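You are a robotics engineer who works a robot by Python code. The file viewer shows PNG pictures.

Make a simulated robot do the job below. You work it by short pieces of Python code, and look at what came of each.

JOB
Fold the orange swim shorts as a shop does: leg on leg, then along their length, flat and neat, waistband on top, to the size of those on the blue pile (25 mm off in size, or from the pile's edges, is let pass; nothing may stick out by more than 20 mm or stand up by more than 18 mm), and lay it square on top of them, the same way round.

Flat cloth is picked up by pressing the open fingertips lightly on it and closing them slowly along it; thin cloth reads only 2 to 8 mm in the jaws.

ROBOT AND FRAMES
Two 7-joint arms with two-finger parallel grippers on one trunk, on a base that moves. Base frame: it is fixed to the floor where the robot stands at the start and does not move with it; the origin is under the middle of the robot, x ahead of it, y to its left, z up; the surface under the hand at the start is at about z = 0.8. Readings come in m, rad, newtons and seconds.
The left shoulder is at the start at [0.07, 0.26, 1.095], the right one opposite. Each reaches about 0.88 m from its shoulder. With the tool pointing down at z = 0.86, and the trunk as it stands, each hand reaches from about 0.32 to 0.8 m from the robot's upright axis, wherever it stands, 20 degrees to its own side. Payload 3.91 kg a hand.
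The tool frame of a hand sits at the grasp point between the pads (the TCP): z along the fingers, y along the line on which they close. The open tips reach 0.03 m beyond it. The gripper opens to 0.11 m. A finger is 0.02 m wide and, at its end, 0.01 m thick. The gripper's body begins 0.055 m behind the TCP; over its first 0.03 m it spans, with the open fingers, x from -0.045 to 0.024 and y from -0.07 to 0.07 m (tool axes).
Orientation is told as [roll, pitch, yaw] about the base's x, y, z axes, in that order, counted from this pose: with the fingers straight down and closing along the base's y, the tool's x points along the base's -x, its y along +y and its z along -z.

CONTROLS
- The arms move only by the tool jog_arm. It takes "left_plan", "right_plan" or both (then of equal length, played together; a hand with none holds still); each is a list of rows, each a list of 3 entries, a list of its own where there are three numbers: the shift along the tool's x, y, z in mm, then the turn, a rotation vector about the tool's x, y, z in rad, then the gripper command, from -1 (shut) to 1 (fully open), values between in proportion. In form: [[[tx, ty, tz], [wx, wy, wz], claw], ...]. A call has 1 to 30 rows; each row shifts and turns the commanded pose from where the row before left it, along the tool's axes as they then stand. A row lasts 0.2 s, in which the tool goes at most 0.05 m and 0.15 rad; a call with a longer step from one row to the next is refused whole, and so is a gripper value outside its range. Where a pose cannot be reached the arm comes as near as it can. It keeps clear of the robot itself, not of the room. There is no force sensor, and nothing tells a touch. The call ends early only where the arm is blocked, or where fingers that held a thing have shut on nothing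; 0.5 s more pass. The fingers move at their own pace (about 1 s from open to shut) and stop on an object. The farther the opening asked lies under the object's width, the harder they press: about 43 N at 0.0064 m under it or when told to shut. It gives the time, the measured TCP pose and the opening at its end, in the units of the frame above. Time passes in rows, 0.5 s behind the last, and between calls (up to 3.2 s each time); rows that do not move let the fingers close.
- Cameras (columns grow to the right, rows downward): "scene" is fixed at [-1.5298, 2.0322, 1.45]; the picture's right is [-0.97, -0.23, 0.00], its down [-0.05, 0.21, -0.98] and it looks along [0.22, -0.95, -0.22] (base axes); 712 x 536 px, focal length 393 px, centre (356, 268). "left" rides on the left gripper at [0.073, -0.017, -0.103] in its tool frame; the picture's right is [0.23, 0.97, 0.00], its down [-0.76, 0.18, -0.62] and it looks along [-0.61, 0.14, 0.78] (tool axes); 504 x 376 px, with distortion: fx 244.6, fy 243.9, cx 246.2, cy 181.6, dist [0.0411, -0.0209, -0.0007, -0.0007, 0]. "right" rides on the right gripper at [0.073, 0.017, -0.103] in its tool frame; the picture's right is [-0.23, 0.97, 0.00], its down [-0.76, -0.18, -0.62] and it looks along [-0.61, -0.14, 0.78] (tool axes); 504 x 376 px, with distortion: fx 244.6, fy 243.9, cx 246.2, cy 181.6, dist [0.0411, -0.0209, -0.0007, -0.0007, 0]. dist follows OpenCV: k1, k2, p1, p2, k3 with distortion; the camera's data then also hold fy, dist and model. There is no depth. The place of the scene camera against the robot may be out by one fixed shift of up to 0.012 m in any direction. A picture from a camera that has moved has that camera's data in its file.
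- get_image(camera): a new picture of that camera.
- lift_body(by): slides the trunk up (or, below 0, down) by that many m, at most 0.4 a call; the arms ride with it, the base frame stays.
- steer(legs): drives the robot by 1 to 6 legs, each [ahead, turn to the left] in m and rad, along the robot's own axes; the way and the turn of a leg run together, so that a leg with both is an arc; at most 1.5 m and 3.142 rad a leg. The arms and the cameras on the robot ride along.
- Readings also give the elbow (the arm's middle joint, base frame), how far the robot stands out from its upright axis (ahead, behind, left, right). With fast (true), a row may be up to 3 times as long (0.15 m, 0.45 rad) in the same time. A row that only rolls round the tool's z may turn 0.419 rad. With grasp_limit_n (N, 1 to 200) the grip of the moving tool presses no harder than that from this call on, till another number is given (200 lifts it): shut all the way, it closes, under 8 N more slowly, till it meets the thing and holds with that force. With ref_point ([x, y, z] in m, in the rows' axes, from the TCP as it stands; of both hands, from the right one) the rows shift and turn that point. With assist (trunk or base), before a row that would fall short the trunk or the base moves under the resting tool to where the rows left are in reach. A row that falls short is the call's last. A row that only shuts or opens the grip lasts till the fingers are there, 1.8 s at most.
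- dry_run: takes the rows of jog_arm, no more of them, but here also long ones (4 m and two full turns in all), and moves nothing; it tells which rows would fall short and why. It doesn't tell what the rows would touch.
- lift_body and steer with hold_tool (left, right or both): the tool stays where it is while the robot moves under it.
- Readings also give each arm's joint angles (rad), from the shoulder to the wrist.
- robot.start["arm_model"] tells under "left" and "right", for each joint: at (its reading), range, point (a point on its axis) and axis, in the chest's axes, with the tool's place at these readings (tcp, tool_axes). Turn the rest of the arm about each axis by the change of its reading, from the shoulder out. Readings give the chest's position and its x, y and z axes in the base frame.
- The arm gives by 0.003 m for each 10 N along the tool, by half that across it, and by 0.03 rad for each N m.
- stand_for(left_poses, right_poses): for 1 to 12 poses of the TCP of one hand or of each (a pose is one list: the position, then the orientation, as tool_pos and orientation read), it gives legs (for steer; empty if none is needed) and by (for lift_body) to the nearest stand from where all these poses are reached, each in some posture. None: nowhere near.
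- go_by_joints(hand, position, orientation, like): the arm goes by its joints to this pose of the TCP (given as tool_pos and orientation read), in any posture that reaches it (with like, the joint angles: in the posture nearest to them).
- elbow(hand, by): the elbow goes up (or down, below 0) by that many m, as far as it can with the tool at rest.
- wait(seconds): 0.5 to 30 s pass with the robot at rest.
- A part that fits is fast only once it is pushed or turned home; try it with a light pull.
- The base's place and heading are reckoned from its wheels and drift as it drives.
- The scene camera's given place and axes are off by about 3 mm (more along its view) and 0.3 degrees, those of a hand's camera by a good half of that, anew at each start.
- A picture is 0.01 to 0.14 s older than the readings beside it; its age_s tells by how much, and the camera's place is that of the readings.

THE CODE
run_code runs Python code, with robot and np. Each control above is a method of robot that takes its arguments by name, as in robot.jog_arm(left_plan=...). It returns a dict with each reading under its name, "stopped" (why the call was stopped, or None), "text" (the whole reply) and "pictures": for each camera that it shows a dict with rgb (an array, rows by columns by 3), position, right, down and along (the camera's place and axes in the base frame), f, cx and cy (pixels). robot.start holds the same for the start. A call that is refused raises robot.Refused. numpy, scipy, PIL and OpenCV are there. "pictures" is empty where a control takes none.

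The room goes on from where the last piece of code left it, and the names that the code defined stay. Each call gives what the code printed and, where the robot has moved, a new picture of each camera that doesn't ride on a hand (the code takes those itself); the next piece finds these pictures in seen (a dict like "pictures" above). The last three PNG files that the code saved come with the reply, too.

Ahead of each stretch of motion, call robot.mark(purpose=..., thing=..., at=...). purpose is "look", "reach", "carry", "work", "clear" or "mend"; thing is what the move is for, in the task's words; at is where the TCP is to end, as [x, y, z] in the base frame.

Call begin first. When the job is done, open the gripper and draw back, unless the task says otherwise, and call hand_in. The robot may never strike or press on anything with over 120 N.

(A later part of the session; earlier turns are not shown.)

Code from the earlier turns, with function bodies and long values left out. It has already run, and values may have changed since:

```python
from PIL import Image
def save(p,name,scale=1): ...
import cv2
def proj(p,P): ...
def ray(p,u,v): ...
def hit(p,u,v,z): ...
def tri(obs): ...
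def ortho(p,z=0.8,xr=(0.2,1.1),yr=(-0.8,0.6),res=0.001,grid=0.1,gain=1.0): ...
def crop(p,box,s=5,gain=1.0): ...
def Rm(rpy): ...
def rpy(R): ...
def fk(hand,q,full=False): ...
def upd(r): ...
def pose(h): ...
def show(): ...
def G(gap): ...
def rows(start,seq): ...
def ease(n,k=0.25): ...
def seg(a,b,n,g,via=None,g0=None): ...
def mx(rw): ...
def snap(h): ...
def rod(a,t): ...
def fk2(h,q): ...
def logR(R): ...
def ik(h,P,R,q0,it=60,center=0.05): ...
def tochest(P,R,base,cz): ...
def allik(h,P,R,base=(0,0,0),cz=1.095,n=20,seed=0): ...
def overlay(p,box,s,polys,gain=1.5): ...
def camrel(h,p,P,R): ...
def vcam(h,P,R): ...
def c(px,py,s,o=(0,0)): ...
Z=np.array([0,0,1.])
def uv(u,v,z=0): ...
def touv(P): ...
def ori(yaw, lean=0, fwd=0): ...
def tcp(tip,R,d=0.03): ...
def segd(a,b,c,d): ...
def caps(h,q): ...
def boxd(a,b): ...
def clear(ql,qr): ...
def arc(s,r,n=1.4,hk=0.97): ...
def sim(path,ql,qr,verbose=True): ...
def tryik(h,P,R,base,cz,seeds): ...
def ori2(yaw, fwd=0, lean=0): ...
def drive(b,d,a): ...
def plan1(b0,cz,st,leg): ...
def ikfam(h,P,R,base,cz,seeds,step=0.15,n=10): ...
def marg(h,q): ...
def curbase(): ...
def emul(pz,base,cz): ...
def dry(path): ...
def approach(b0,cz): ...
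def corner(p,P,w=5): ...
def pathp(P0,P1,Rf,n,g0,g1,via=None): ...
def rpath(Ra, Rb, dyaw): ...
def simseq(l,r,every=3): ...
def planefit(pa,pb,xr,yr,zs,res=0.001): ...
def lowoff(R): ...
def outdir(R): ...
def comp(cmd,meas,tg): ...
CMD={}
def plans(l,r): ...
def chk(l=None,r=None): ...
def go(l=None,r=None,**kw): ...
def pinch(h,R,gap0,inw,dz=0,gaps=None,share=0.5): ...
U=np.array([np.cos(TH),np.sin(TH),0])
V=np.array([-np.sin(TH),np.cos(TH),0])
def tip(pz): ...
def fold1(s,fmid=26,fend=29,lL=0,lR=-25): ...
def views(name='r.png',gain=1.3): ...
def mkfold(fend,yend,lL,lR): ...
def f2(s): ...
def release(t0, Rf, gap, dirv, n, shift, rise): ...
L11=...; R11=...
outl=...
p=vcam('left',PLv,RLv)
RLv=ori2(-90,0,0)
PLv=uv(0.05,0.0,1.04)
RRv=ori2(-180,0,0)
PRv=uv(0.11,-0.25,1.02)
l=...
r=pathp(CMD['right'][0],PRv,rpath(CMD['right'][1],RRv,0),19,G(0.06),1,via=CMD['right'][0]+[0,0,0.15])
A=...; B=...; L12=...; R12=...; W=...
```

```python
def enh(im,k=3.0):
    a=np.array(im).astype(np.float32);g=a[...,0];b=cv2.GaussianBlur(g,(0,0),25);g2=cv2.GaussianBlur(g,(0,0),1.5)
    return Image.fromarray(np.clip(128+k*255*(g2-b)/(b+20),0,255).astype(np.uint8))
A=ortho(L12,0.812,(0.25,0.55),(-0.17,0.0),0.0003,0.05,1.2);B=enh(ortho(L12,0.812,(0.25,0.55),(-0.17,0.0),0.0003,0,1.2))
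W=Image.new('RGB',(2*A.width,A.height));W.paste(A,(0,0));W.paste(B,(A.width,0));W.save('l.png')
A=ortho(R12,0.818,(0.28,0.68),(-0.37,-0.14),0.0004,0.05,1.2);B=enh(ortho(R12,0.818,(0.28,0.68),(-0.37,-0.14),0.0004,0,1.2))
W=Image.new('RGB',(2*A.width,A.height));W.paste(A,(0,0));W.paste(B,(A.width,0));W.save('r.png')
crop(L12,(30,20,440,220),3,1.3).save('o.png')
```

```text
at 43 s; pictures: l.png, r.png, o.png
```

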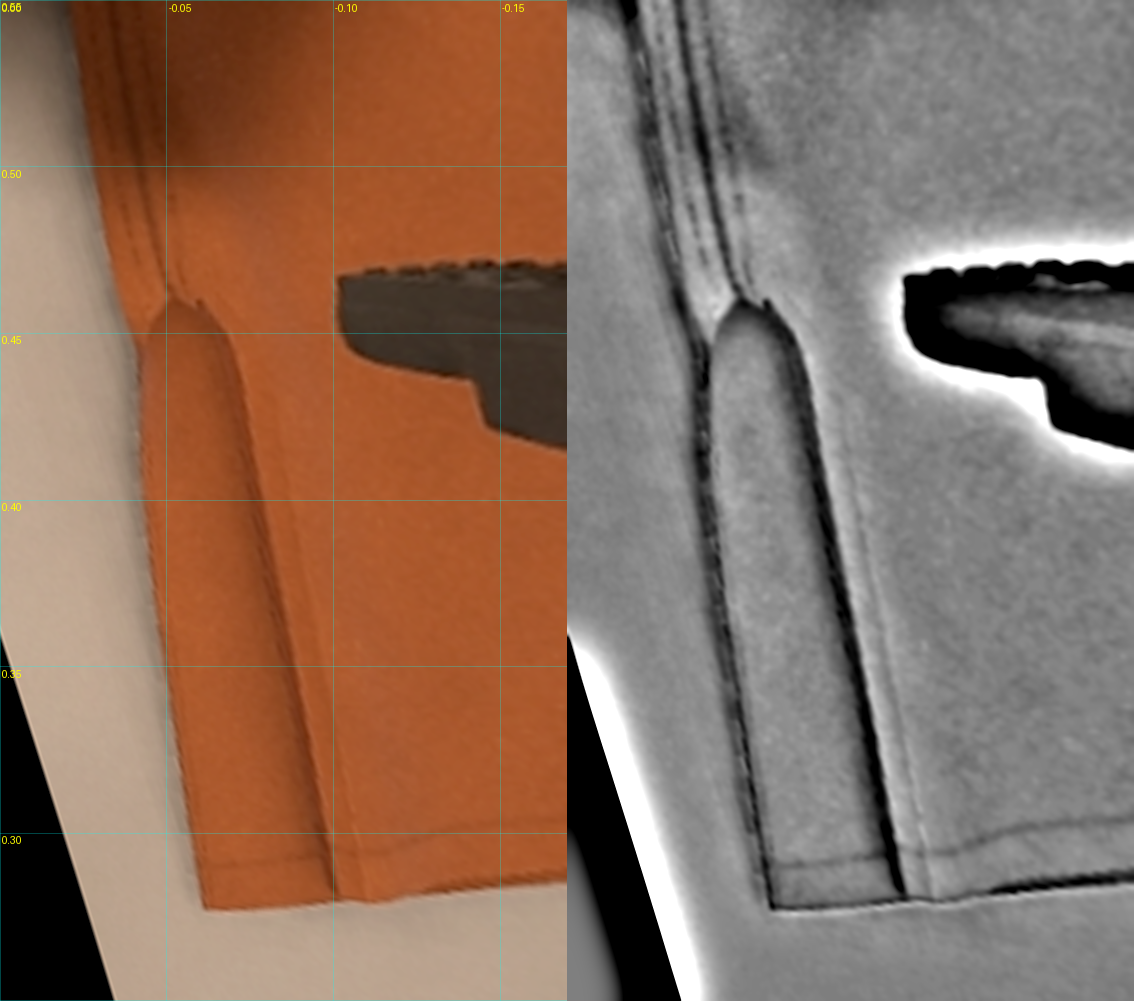

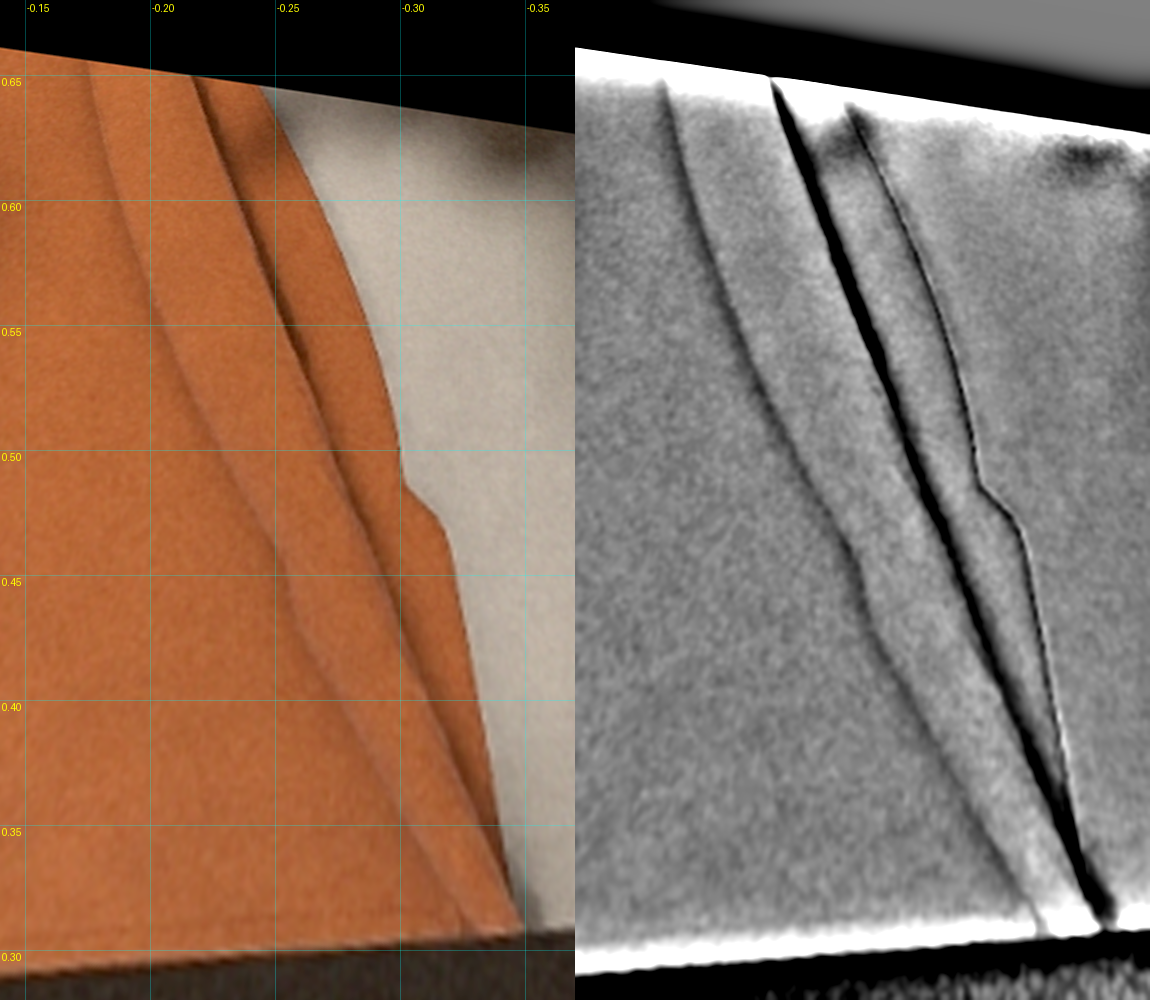

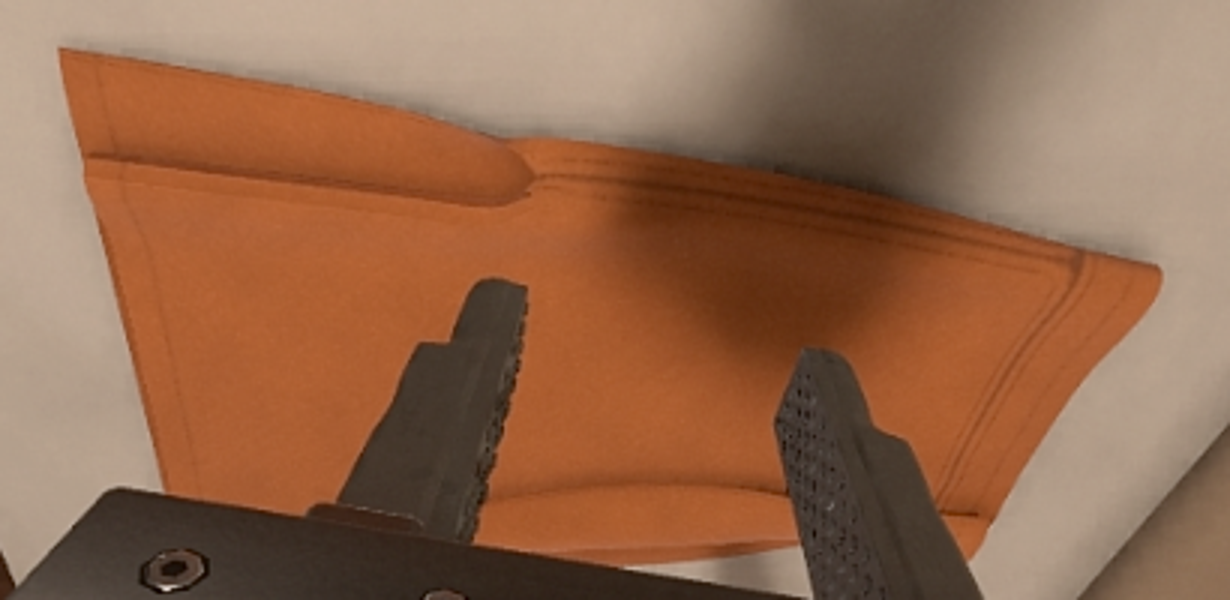

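```python
RM=ori2(-176,0,-2.0);o=outdir(RM);GM=0.043
outer=np.array([0.398,-0.0705,0]);cM=outer-o*GM/2;cM[2]=0.8035
PM=tcp(cM,RM);print(PM,tip((PM,RM))+o*GM/2,tip((PM,RM))-o*GM/2)
Rf=rpath(CMD['left'][1],RM,np.radians(-86))
l=pathp(CMD['left'][0],PM+0.014*Z,lambda s:Rf(min(1,s*1.05)),14,G(0.055),G(GM),via=PM+[0,0,0.12])
l+=[(PM+Z*d,RM,G(GM)) for d in(0.007,0.002,0.0)]
print([mx(v) for v in plans(l,None).values()]);simseq(l,None,5)
if chk(l):
    robot.mark(purpose='mend',thing='inner seam of the top leg of the orange swim shorts',at=PM.tolist())
    go(l);show();L13=snap('left');crop(L13,(100,0,400,230),4,1.3).save('l.png')
```

```text
[ 0.401 -0.093  0.833] [ 0.398 -0.07   0.804] [ 0.404 -0.113  0.803]
[(np.float64(23.460147932184913), np.float64(0.13106381117608323))]
 0 L 0.000 0.00 [ 2.06  0.18 -1.94  1.92 -1.15  0.36  1.98] R 0.000 0.00 [ 1.96  0.19 -2.09  1.39 -1.21  0.46 -0.68] arm 0.131 chest 0.227
 5 L 0.000 0.00 [ 1.91  0.01 -1.93  1.96 -1.12  0.2   1.57] R 0.000 0.00 [ 1.96  0.19 -2.09  1.39 -1.21  0.46 -0.68] arm 0.102 chest 0.186
10 L 0.000 0.00 [ 1.71 -0.12 -1.98  1.88 -1.15  0.03  0.95] R 0.000 0.00 [ 1.96  0.19 -2.09  1.39 -1.21  0.46 -0.68] arm 0.131 chest 0.190
15 L 0.000 0.00 [ 1.58 -0.13 -2.    1.8  -1.18 -0.07  0.7 ] R 0.000 0.00 [ 1.96  0.19 -2.09  1.39 -1.21  0.46 -0.68] arm 0.122 chest 0.191
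16 L 0.000 0.00 [ 1.57 -0.13 -2.    1.79 -1.18 -0.07  0.7 ] R 0.000 0.00 [ 1.96  0.19 -2.09  1.39 -1.21  0.46 -0.68] arm 0.122 chest 0.191
every row is in reach
left meas-cmd mm [ 0.619 -0.494  1.618] rot [ 0.    -0.001  0.002]
right meas-cmd mm [-0.135  0.549  0.3  ] rot [-0.     0.004  0.004]
left [0.4018, -0.0933, 0.8351] [-0.035, 0.003, -2.995] gap 0.0429 q [1.646, -0.171, -2.094, 1.805, -1.061, -0.024, 0.735] el [0.493, 0.076, 1.223]
right [0.5803, -0.2625, 1.0203] [0.0, -0.004, -3.063] gap 0.1094 q [1.97, 0.188, -2.101, 1.393, -1.196, 0.468, -0.677] el [0.377, -0.384, 1.342]
base [0.0291, 0.0033, -0.215] chest [0.0282, 0.0042, 1.2103] t 46.4 stopped None
at 46 s; pictures: scene, l.png
```

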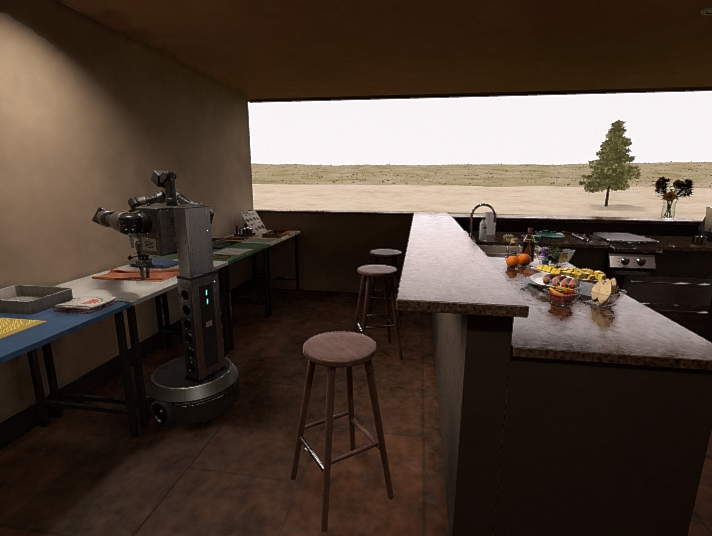

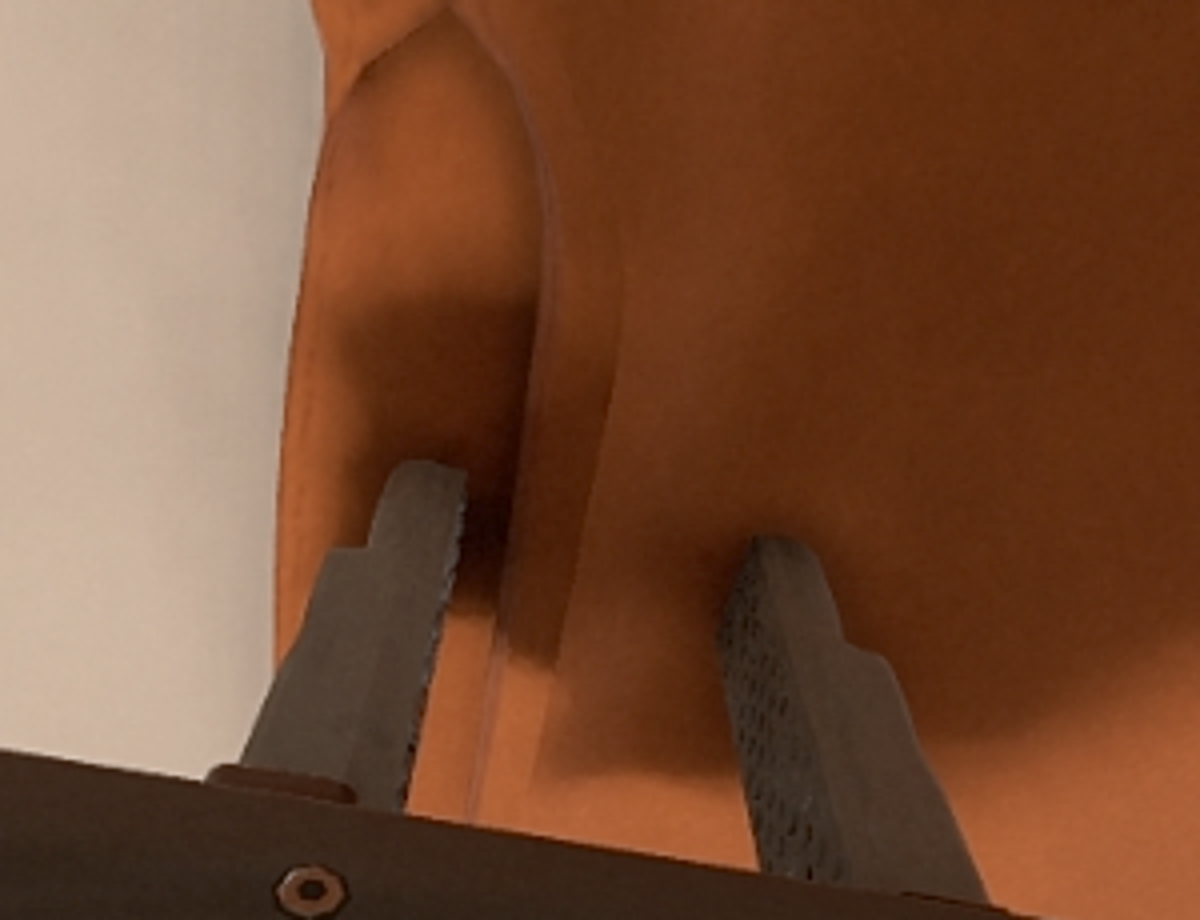

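```python
l=pinch('left',RM,GM,-o,0.0005,gaps=[0.037,0.031,0.025,0.019,0.013,0,0,0])
robot.mark(purpose='mend',thing='inner seam of the top leg of the orange swim shorts',at=l[-1][0].tolist())
go(l);show();L14=snap('left');crop(L14,(100,0,400,230),4,1.5).save('l.png')
```

```text
left meas-cmd mm [0.605 0.39  1.297] rot [ 0.004 -0.002 -0.   ]
right meas-cmd mm [-0.035  0.649  0.6  ] rot [-0.     0.004  0.004]
left [0.4046, -0.1117, 0.8346] [-0.038, 0.005, -2.997] gap 0.0041 q [1.641, -0.211, -2.087, 1.731, -1.068, 0.007, 0.71] el [0.486, 0.063, 1.221]
right [0.5804, -0.2624, 1.0206] [0.0, -0.004, -3.063] gap 0.1094 q [1.97, 0.188, -2.101, 1.393, -1.196, 0.468, -0.677] el [0.377, -0.384, 1.342]
base [0.0291, 0.0033, -0.215] chest [0.0282, 0.0042, 1.2103] t 48.1 stopped None
at 48 s; pictures: scene, l.png
```

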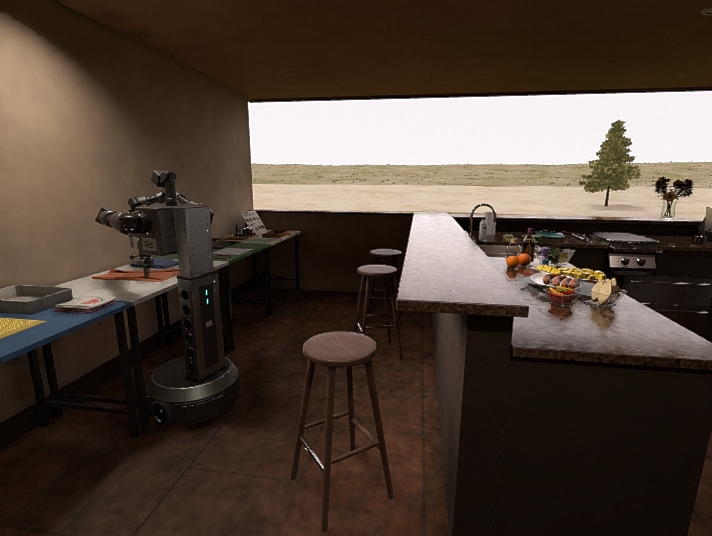

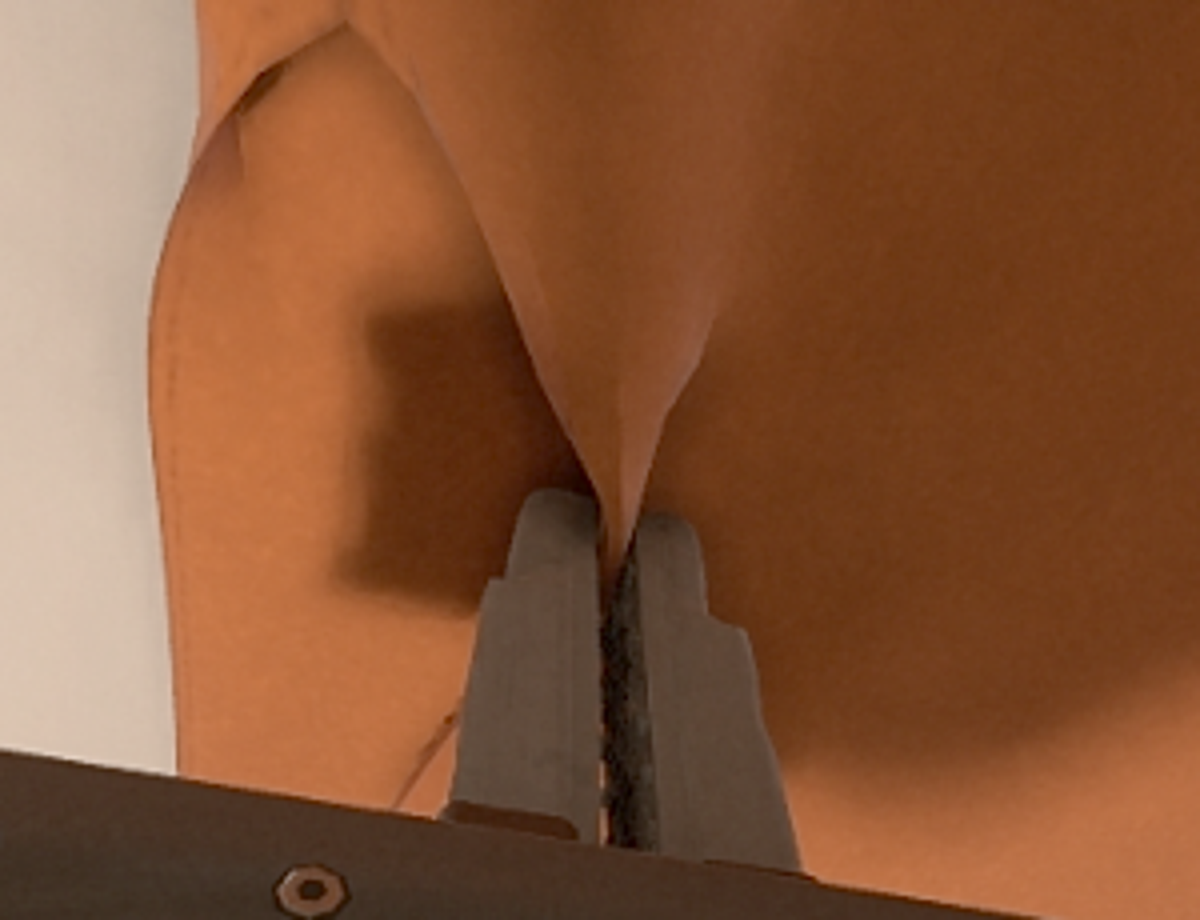

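```python
P0=CMD['left'][0];P1=P0+0.036*V+0.013*Z
l=pathp(P0,P1,lambda s:RM,7,-1,-1,via=P0+0.016*Z+0.004*V)
robot.mark(purpose='mend',thing='top leg of the orange swim shorts',at=P1.tolist())
go(l);show();L15,R15,S15=views()
A=ortho(L15,0.81,(0.25,0.7),(-0.37,0.03),0.0006,0.05,1.3);B=ortho(R15,0.815,(0.25,0.7),(-0.37,0.03),0.0006,0.05,1.3)
W=Image.new('RGB',(2*A.width,A.height));W.paste(A,(0,0));W.paste(B,(A.width,0));W.save('o.png')
```

```text
left meas-cmd mm [ 0.704 -0.709 -0.803] rot [ 0.003 -0.002 -0.   ]
right meas-cmd mm [0.365 0.249 0.4  ] rot [-0.     0.005  0.004]
left [0.402, -0.0769, 0.8455] [-0.037, 0.005, -2.997] gap 0.0041 q [1.665, -0.127, -2.077, 1.876, -1.077, -0.038, 0.756] el [0.499, 0.091, 1.23]
right [0.5808, -0.2628, 1.0204] [0.0, -0.005, -3.063] gap 0.1094 q [1.97, 0.188, -2.101, 1.393, -1.197, 0.468, -0.679] el [0.377, -0.384, 1.342]
base [0.0291, 0.0033, -0.215] chest [0.0287, 0.0039, 1.2103] t 50.0 stopped None
at 50 s; pictures: scene, r.png, s.png, o.png
```

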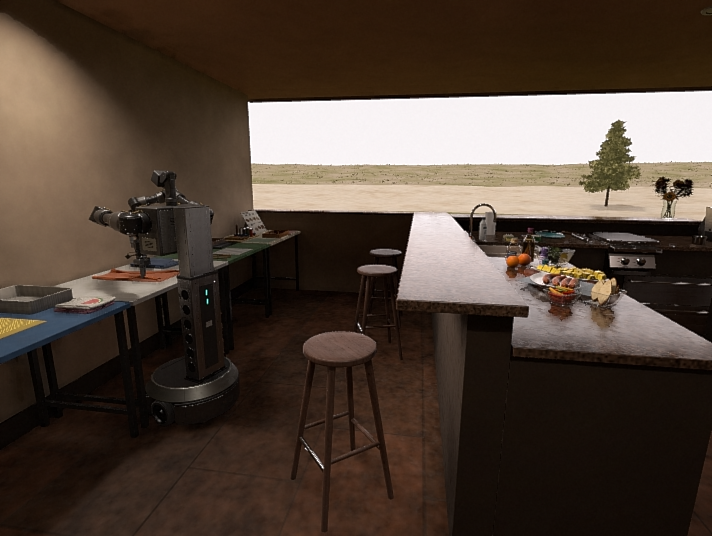

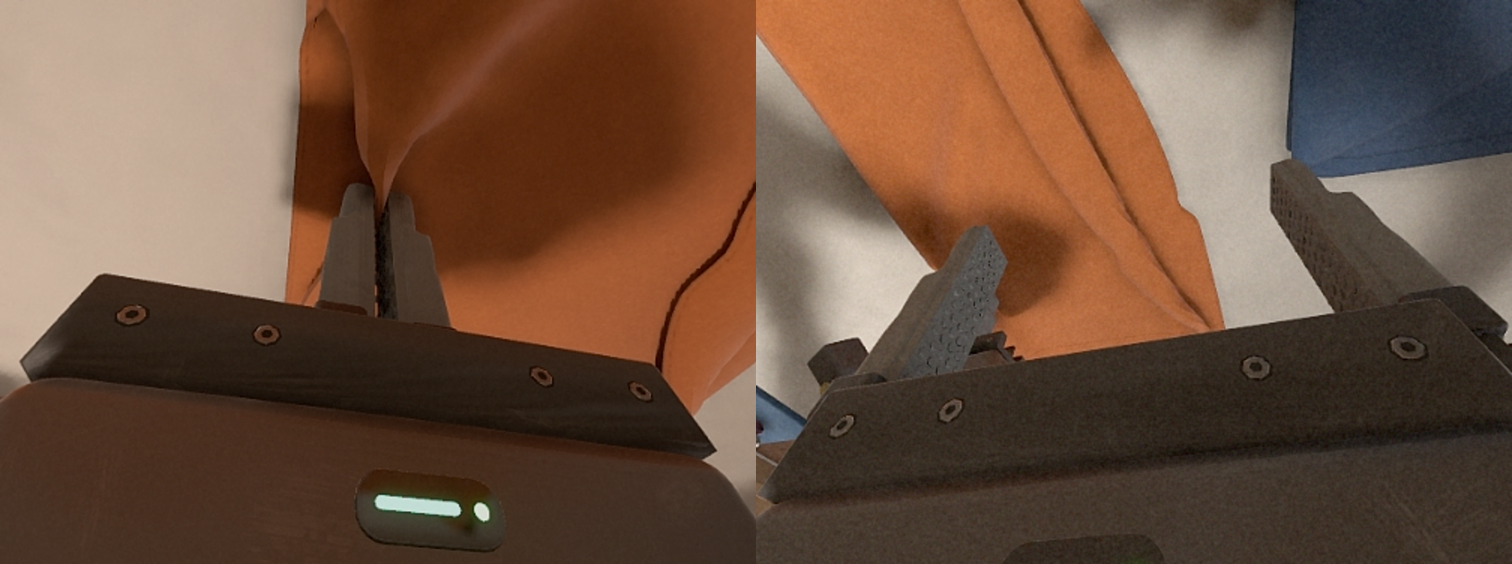

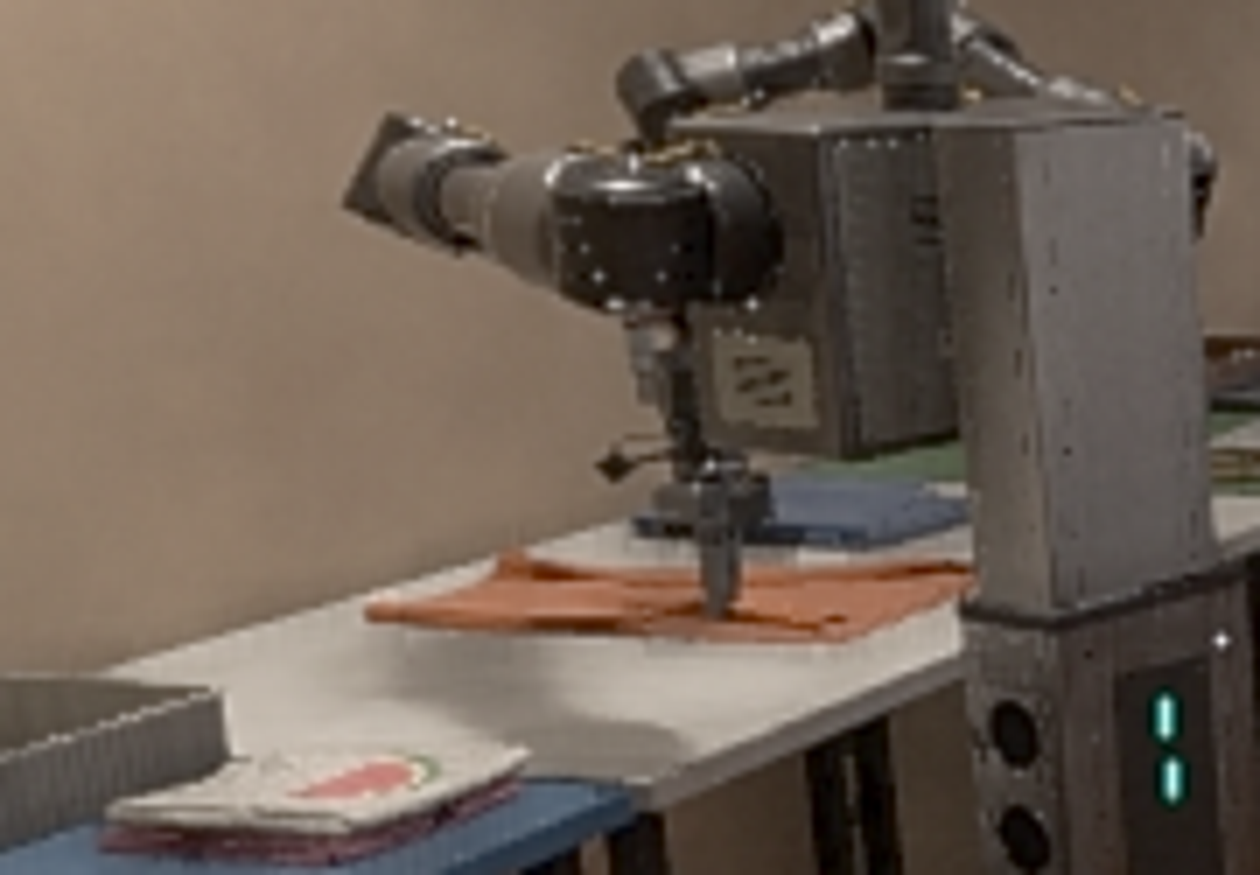

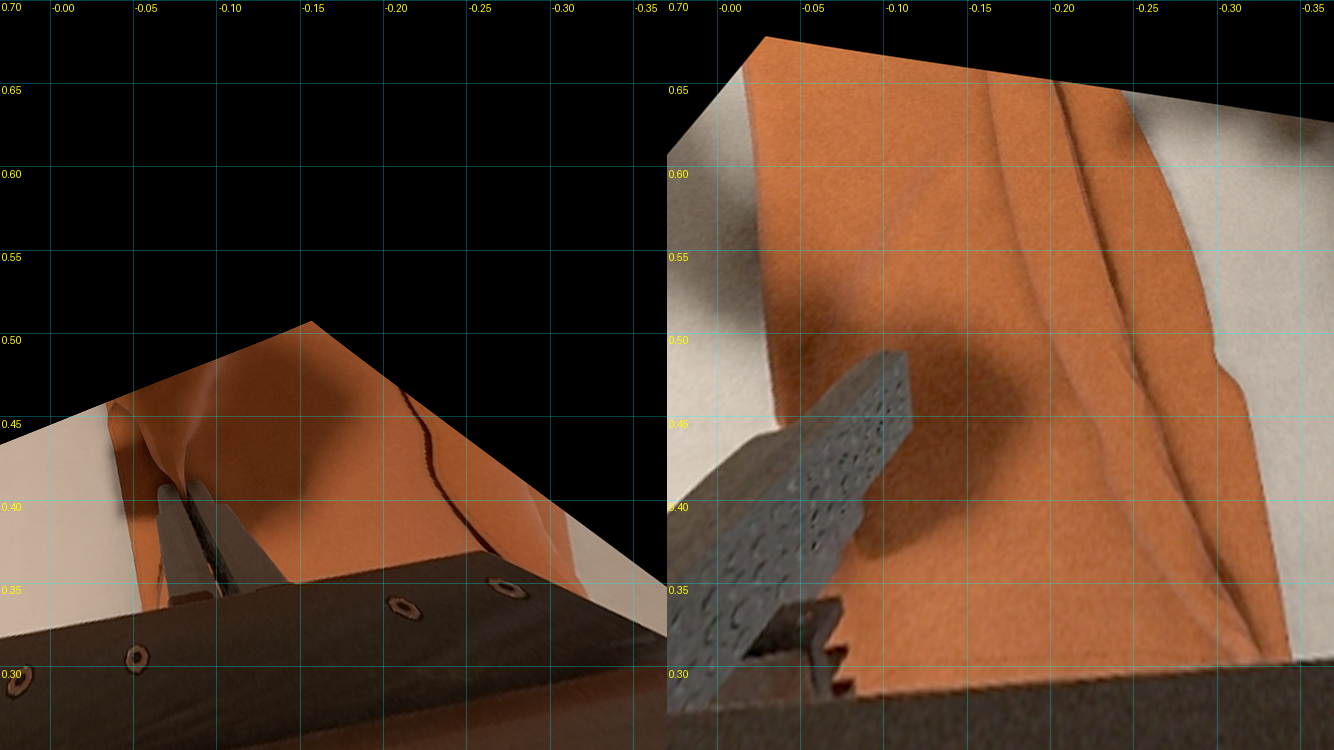

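```python
t0=tip(CMD['left'])-0.004*Z
l=release(t0,lambda s:RM,0.052,V,5,0.002,0.001)
RLv=ori2(-90,0,0);PLv=uv(0.03,0.035,1.02)
Rf=rpath(RM,RLv,np.radians(86))
l+=pathp(l[-1][0],PLv,lambda s:Rf(max(0,(s-0.08)/0.92)),16,G(0.052),G(0.052),via=l[-1][0]+[0,0,0.13])
az=np.radians(18);dS=np.array([np.sin(az),-np.cos(az),0])
RK=Rm([0,0,np.radians(18-270)]);tK=np.array([0.527,-0.163,0.8075]);PK=tcp(tK,RK)
Rf2=rpath(CMD['right'][1],RK,np.radians(-76))
r=pathp(CMD['right'][0],PK,lambda s:Rf2(min(1,s*1.15)),21,1,1,via=PK+[0,0,0.13])
print([mx(v) for v in plans(l,r).values()]);simseq(l,r,2)
if chk(l,r):
    robot.mark(purpose='mend',thing='turned side strip of the orange swim shorts',at=PK.tolist())
    go(l,r);show();L16,R16,S16=views()
    ortho(L16,0.812,(0.2,0.85),(-0.42,0.08),0.0007,0.05,1.3).save('o.png')
```

```text
[(np.float64(17.056785775755053), np.float64(0.11901504232658996)), (np.float64(13.322127495261409), np.float64(0.08503))]
 0 L 0.000 0.00 [ 1.6  -0.09 -2.01  1.89 -1.17 -0.08  0.73] R 0.000 0.00 [ 1.96  0.19 -2.08  1.41 -1.21  0.45 -0.64] arm 0.132 chest 0.186
 2 L 0.000 0.00 [ 1.6  -0.07 -2.01  1.92 -1.17 -0.09  0.75] R 0.000 0.00 [ 1.95  0.19 -2.06  1.45 -1.2   0.42 -0.48] arm 0.130 chest 0.182
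 4 L 0.000 0.00 [ 1.61 -0.05 -2.02  1.96 -1.17 -0.11  0.76] R 0.000 0.00 [ 1.92  0.17 -2.04  1.5  -1.19  0.38 -0.25] arm 0.125 chest 0.179
 6 L 0.000 0.00 [ 1.66 -0.04 -2.01  1.99 -1.16 -0.07  0.78] R 0.000 0.00 [ 1.89  0.16 -2.03  1.53 -1.18  0.33 -0.02] arm 0.120 chest 0.179
 8 L 0.000 0.00 [ 1.74 -0.02 -1.98  2.04 -1.14 -0.    1.02] R 0.000 0.00 [ 1.86  0.14 -2.01  1.56 -1.17  0.29  0.19] arm 0.095 chest 0.175
10 L 0.000 0.00 [ 1.82  0.01 -1.96  2.08 -1.13  0.06  1.26] R 0.000 0.00 [ 1.81  0.12 -2.01  1.57 -1.17  0.24  0.39] arm 0.074 chest 0.166
12 L 0.000 0.00 [ 1.89  0.06 -1.94  2.1  -1.12  0.12  1.48] R 0.000 0.00 [ 1.77  0.11 -2.    1.57 -1.17  0.2   0.57] arm 0.062 chest 0.165
14 L 0.000 0.00 [ 1.94  0.11 -1.93  2.11 -1.12  0.18  1.68] R 0.000 0.00 [ 1.71  0.09 -1.99  1.55 -1.17  0.15  0.74] arm 0.061 chest 0.172
16 L 0.000 0.00 [ 1.99  0.17 -1.92  2.11 -1.12  0.22  1.86] R 0.000 0.00 [ 1.65  0.08 -1.98  1.52 -1.17  0.1   0.9 ] arm 0.067 chest 0.183
18 L 0.000 0.00 [ 2.02  0.24 -1.93  2.09 -1.14  0.26  2.01] R 0.000 0.00 [ 1.59  0.08 -1.98  1.49 -1.17  0.05  0.88] arm 0.086 chest 0.200
20 L 0.000 0.00 [ 2.04  0.26 -1.94  2.08 -1.15  0.28  2.08] R 0.000 0.00 [ 1.56  0.08 -1.97  1.46 -1.17  0.03  0.87] arm 0.095 chest 0.209
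every row is in reach
left meas-cmd mm [ 0.209 -1.051  0.4  ] rot [0.002 0.002 0.002]
right meas-cmd mm [-0.4  0.   0.1] rot [-0.003  0.001  0.002]
left [0.4795, 0.0141, 1.0204] [-0.002, 0.002, -1.494] gap 0.0518 q [1.986, 0.274, -1.864, 2.066, -1.229, 0.271, 2.072] el [0.5051, 0.242, 1.352]
right [0.5266, -0.163, 0.8376] [0.002, 0.002, 1.887] gap 0.1094 q [1.56, 0.077, -1.972, 1.464, -1.173, 0.031, 0.866] el [0.412, -0.346, 1.195]
base [0.0291, 0.0033, -0.215] chest [0.0286, 0.0041, 1.2104] t 54.7 stopped None
at 55 s; pictures: scene, r.png, s.png, o.png
```

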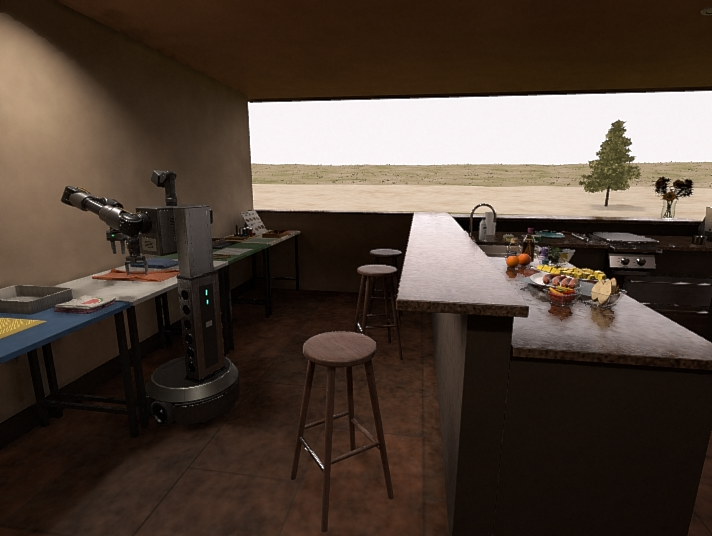

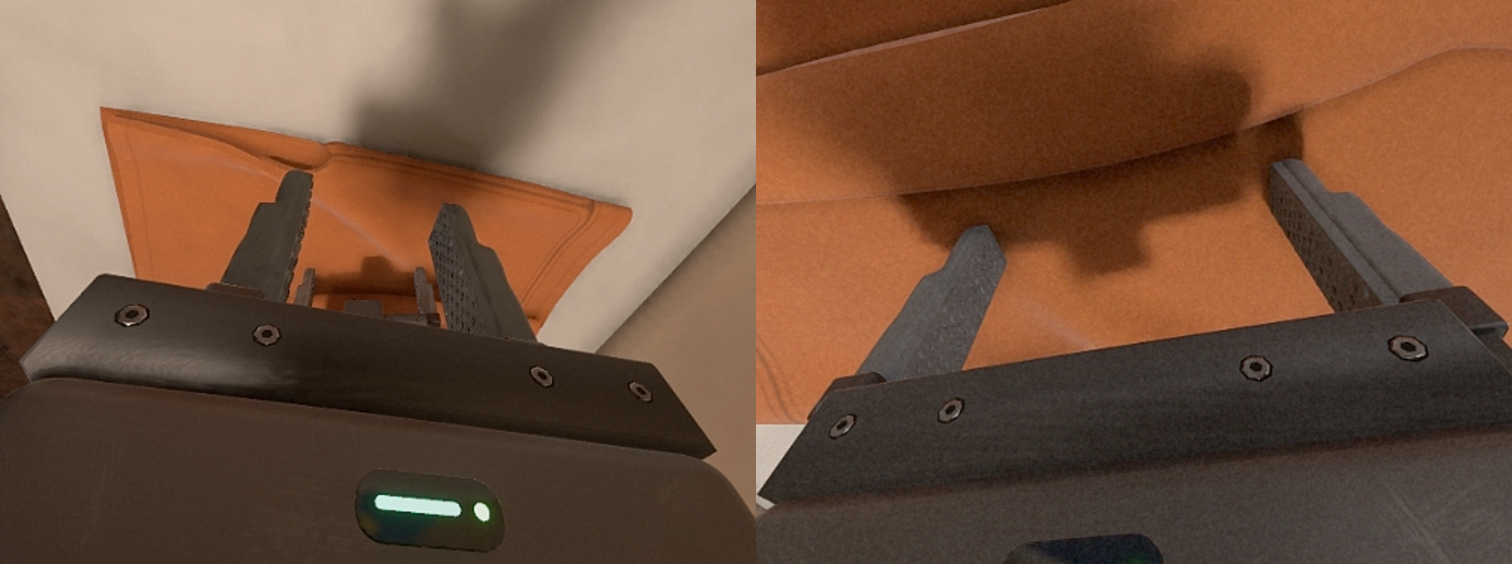

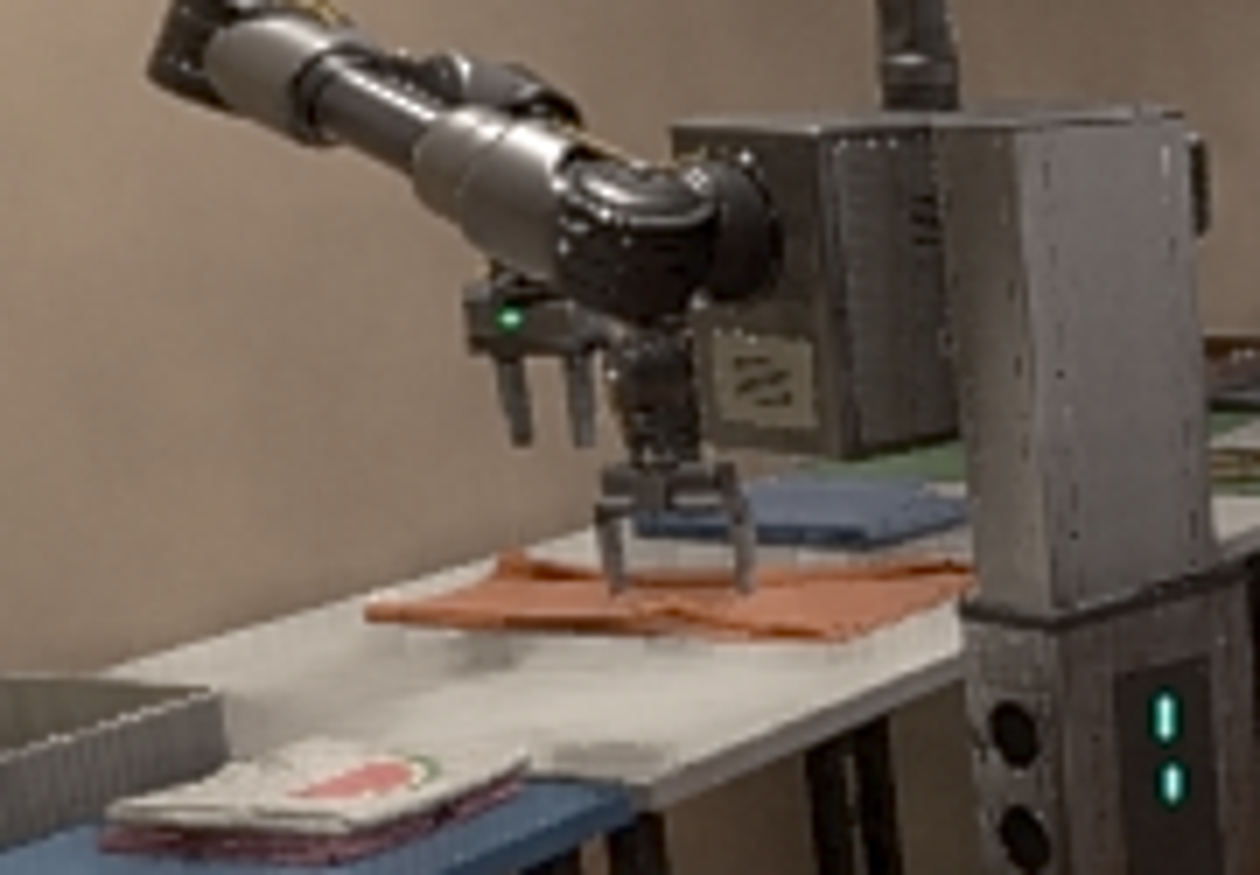

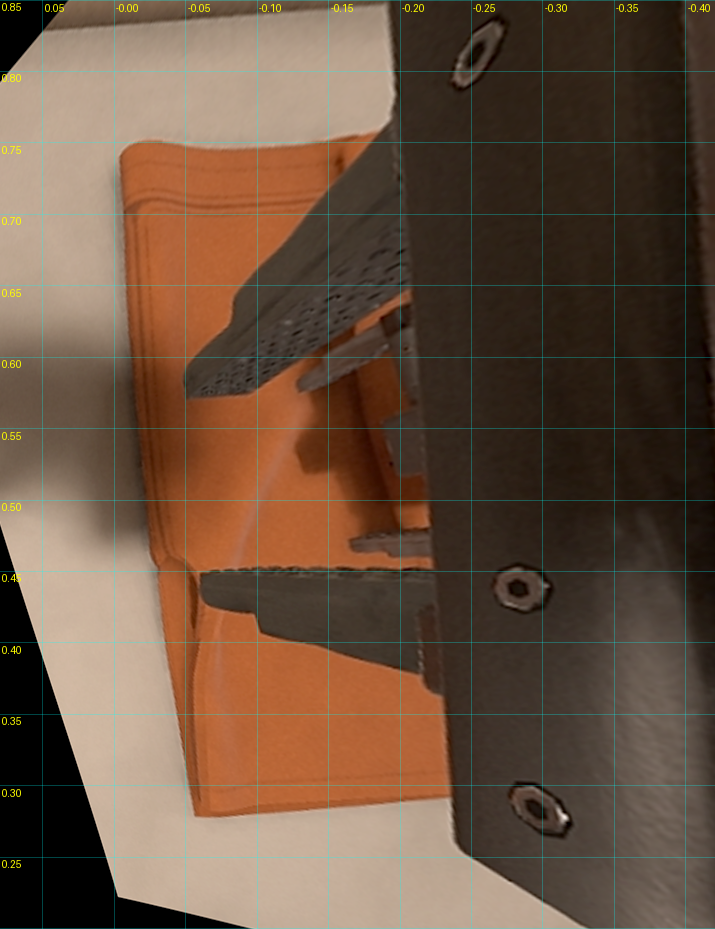

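```python
prof=[(0.005,0),(0.014,0),(0.026,0),(0.038,0),(0.05,0),(0.062,0.0005),(0.074,0.002),(0.086,0.005),(0.098,0.009),(0.109,0.015),(0.118,0.026),(0.123,0.044),(0.124,0.066),(0.122,0.086),(0.12,0.098)]
r=[(PK+dS*a+Z*b,RK,1) for a,b in prof]
if chk(None,r):
    robot.mark(purpose='mend',thing='smooth the turned side strip of the orange swim shorts flat',at=r[-1][0].tolist())
    go(None,r);show();L17,R17,S17=views()
    A=ortho(L17,0.812,(0.2,0.85),(-0.42,0.08),0.0007,0.05,1.3);B=ortho(R17,0.812,(0.2,0.85),(-0.42,0.08),0.0007,0.05,1.3)
    W=Image.new('RGB',(2*A.width,A.height));W.paste(A,(0,0));W.paste(B,(A.width,0));W.save('o.png')
```

```text
every row is in reach
left meas-cmd mm [ 0.009 -0.951 -0.3  ] rot [ 0.002  0.    -0.   ]
right meas-cmd mm [ 0.118 -0.373  0.5  ] rot [-0.004  0.001  0.002]
left [0.4793, 0.0142, 1.0197] [0.0, 0.002, -1.496] gap 0.0518 q [1.986, 0.274, -1.864, 2.068, -1.229, 0.271, 2.072] el [0.504, 0.242, 1.352]
right [0.5642, -0.2775, 0.936] [0.002, 0.004, 1.887] gap 0.1094 q [1.775, 0.272, -2.007, 1.449, -1.218, 0.239, 0.644] el [0.384, -0.416, 1.272]
base [0.0291, 0.0033, -0.215] chest [0.0285, 0.0042, 1.2096] t 58.1 stopped None
at 58 s; pictures: scene, r.png, s.png, o.png
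```

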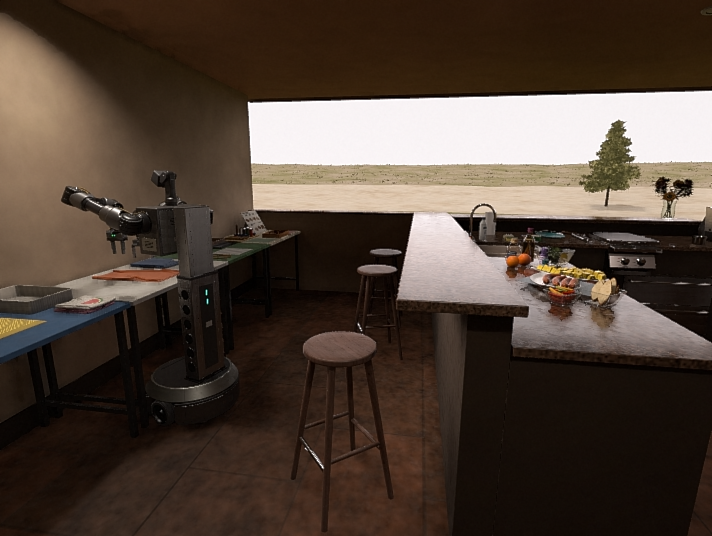

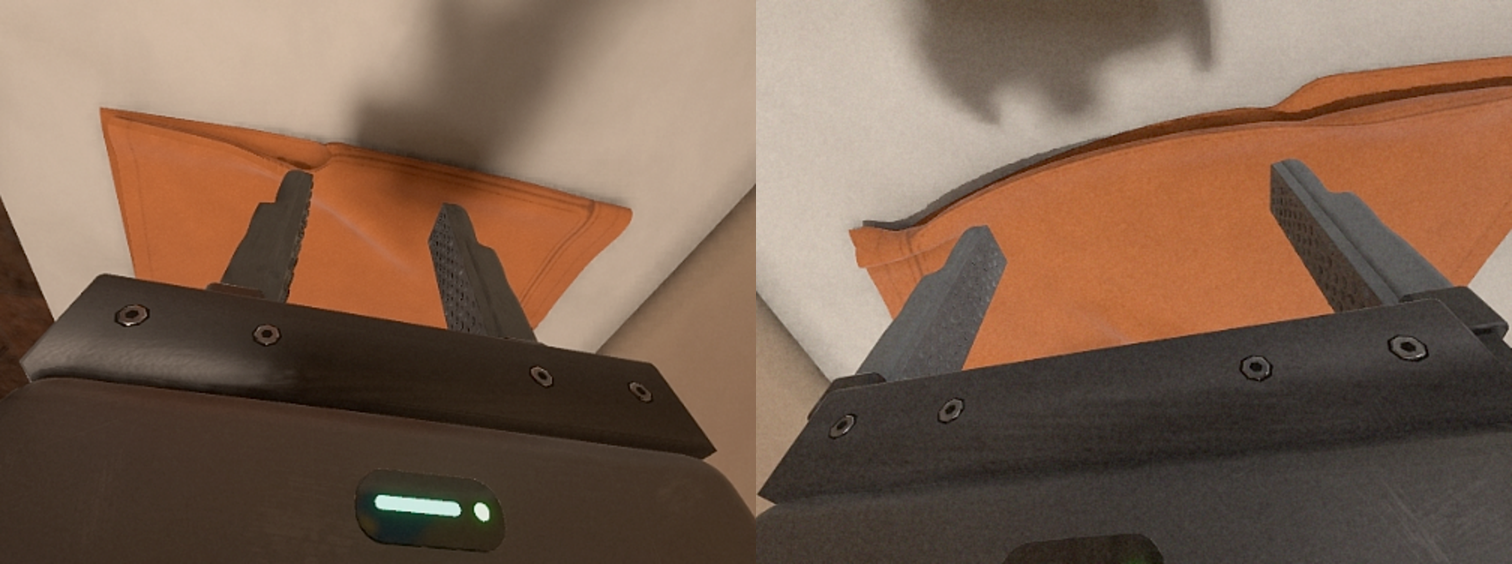

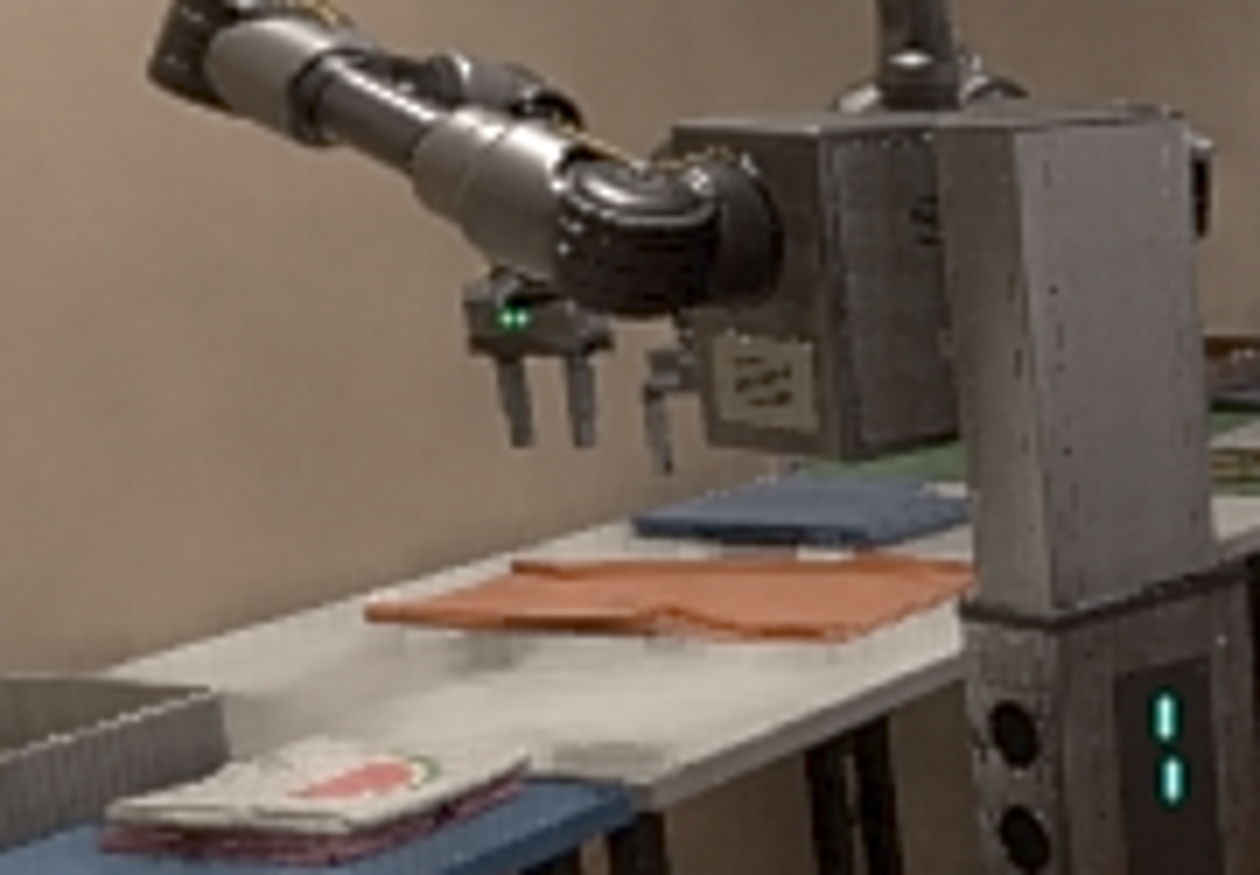

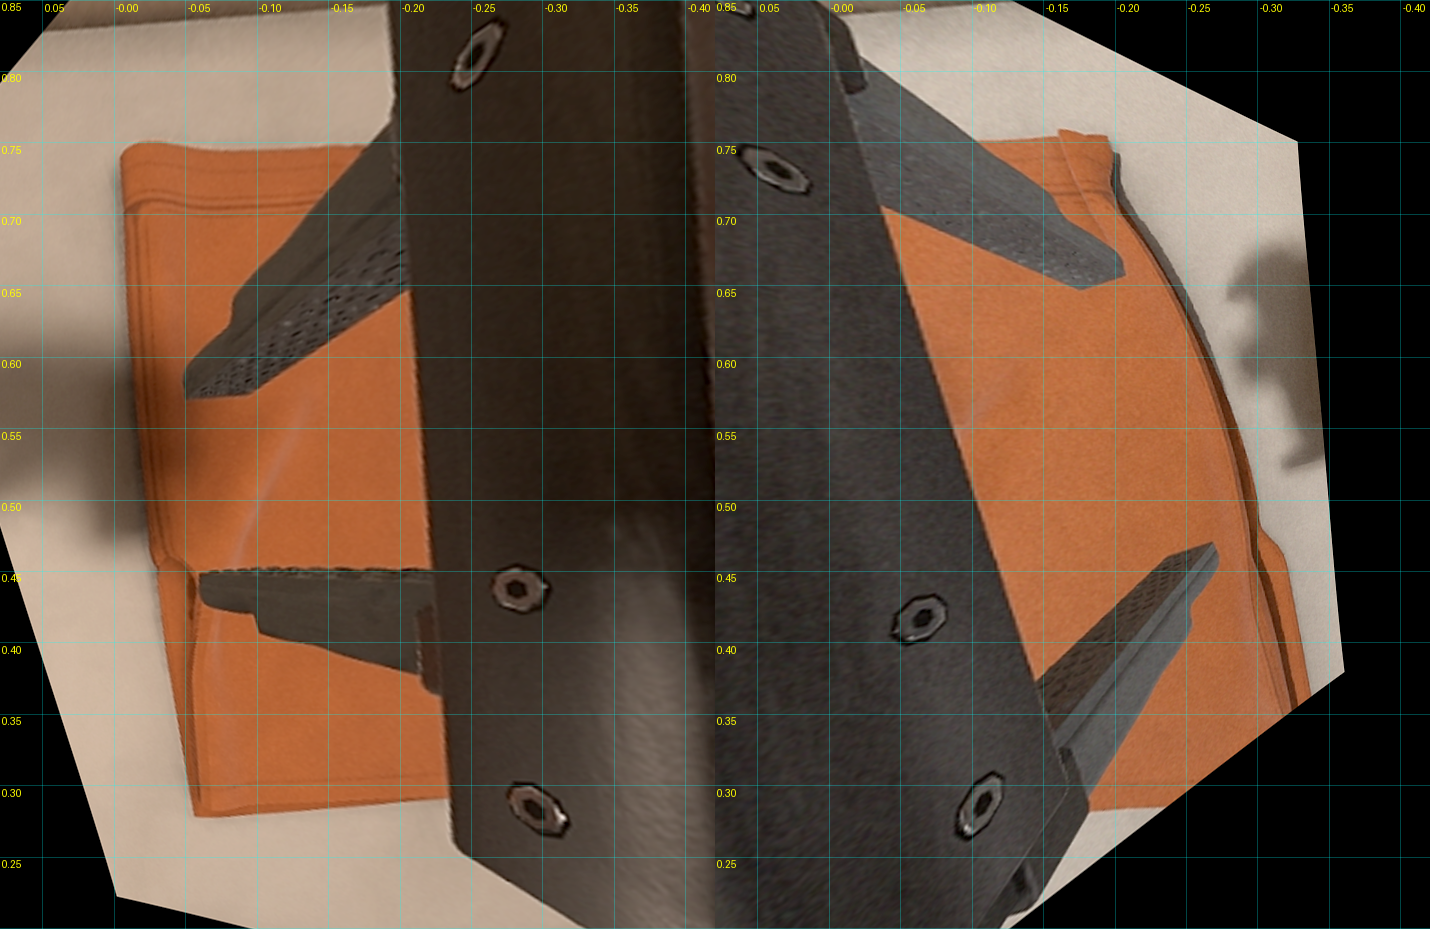

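```python
crop(R17,(45,120,165,220),10,1.3).save('r.png');crop(R17,(250,10,504,130),5,1.3).save('l.png');crop(L17,(50,50,430,230),3,1.3).save('o.png')
```

```text
at 58 s; pictures: r.png, l.png, o.png
```

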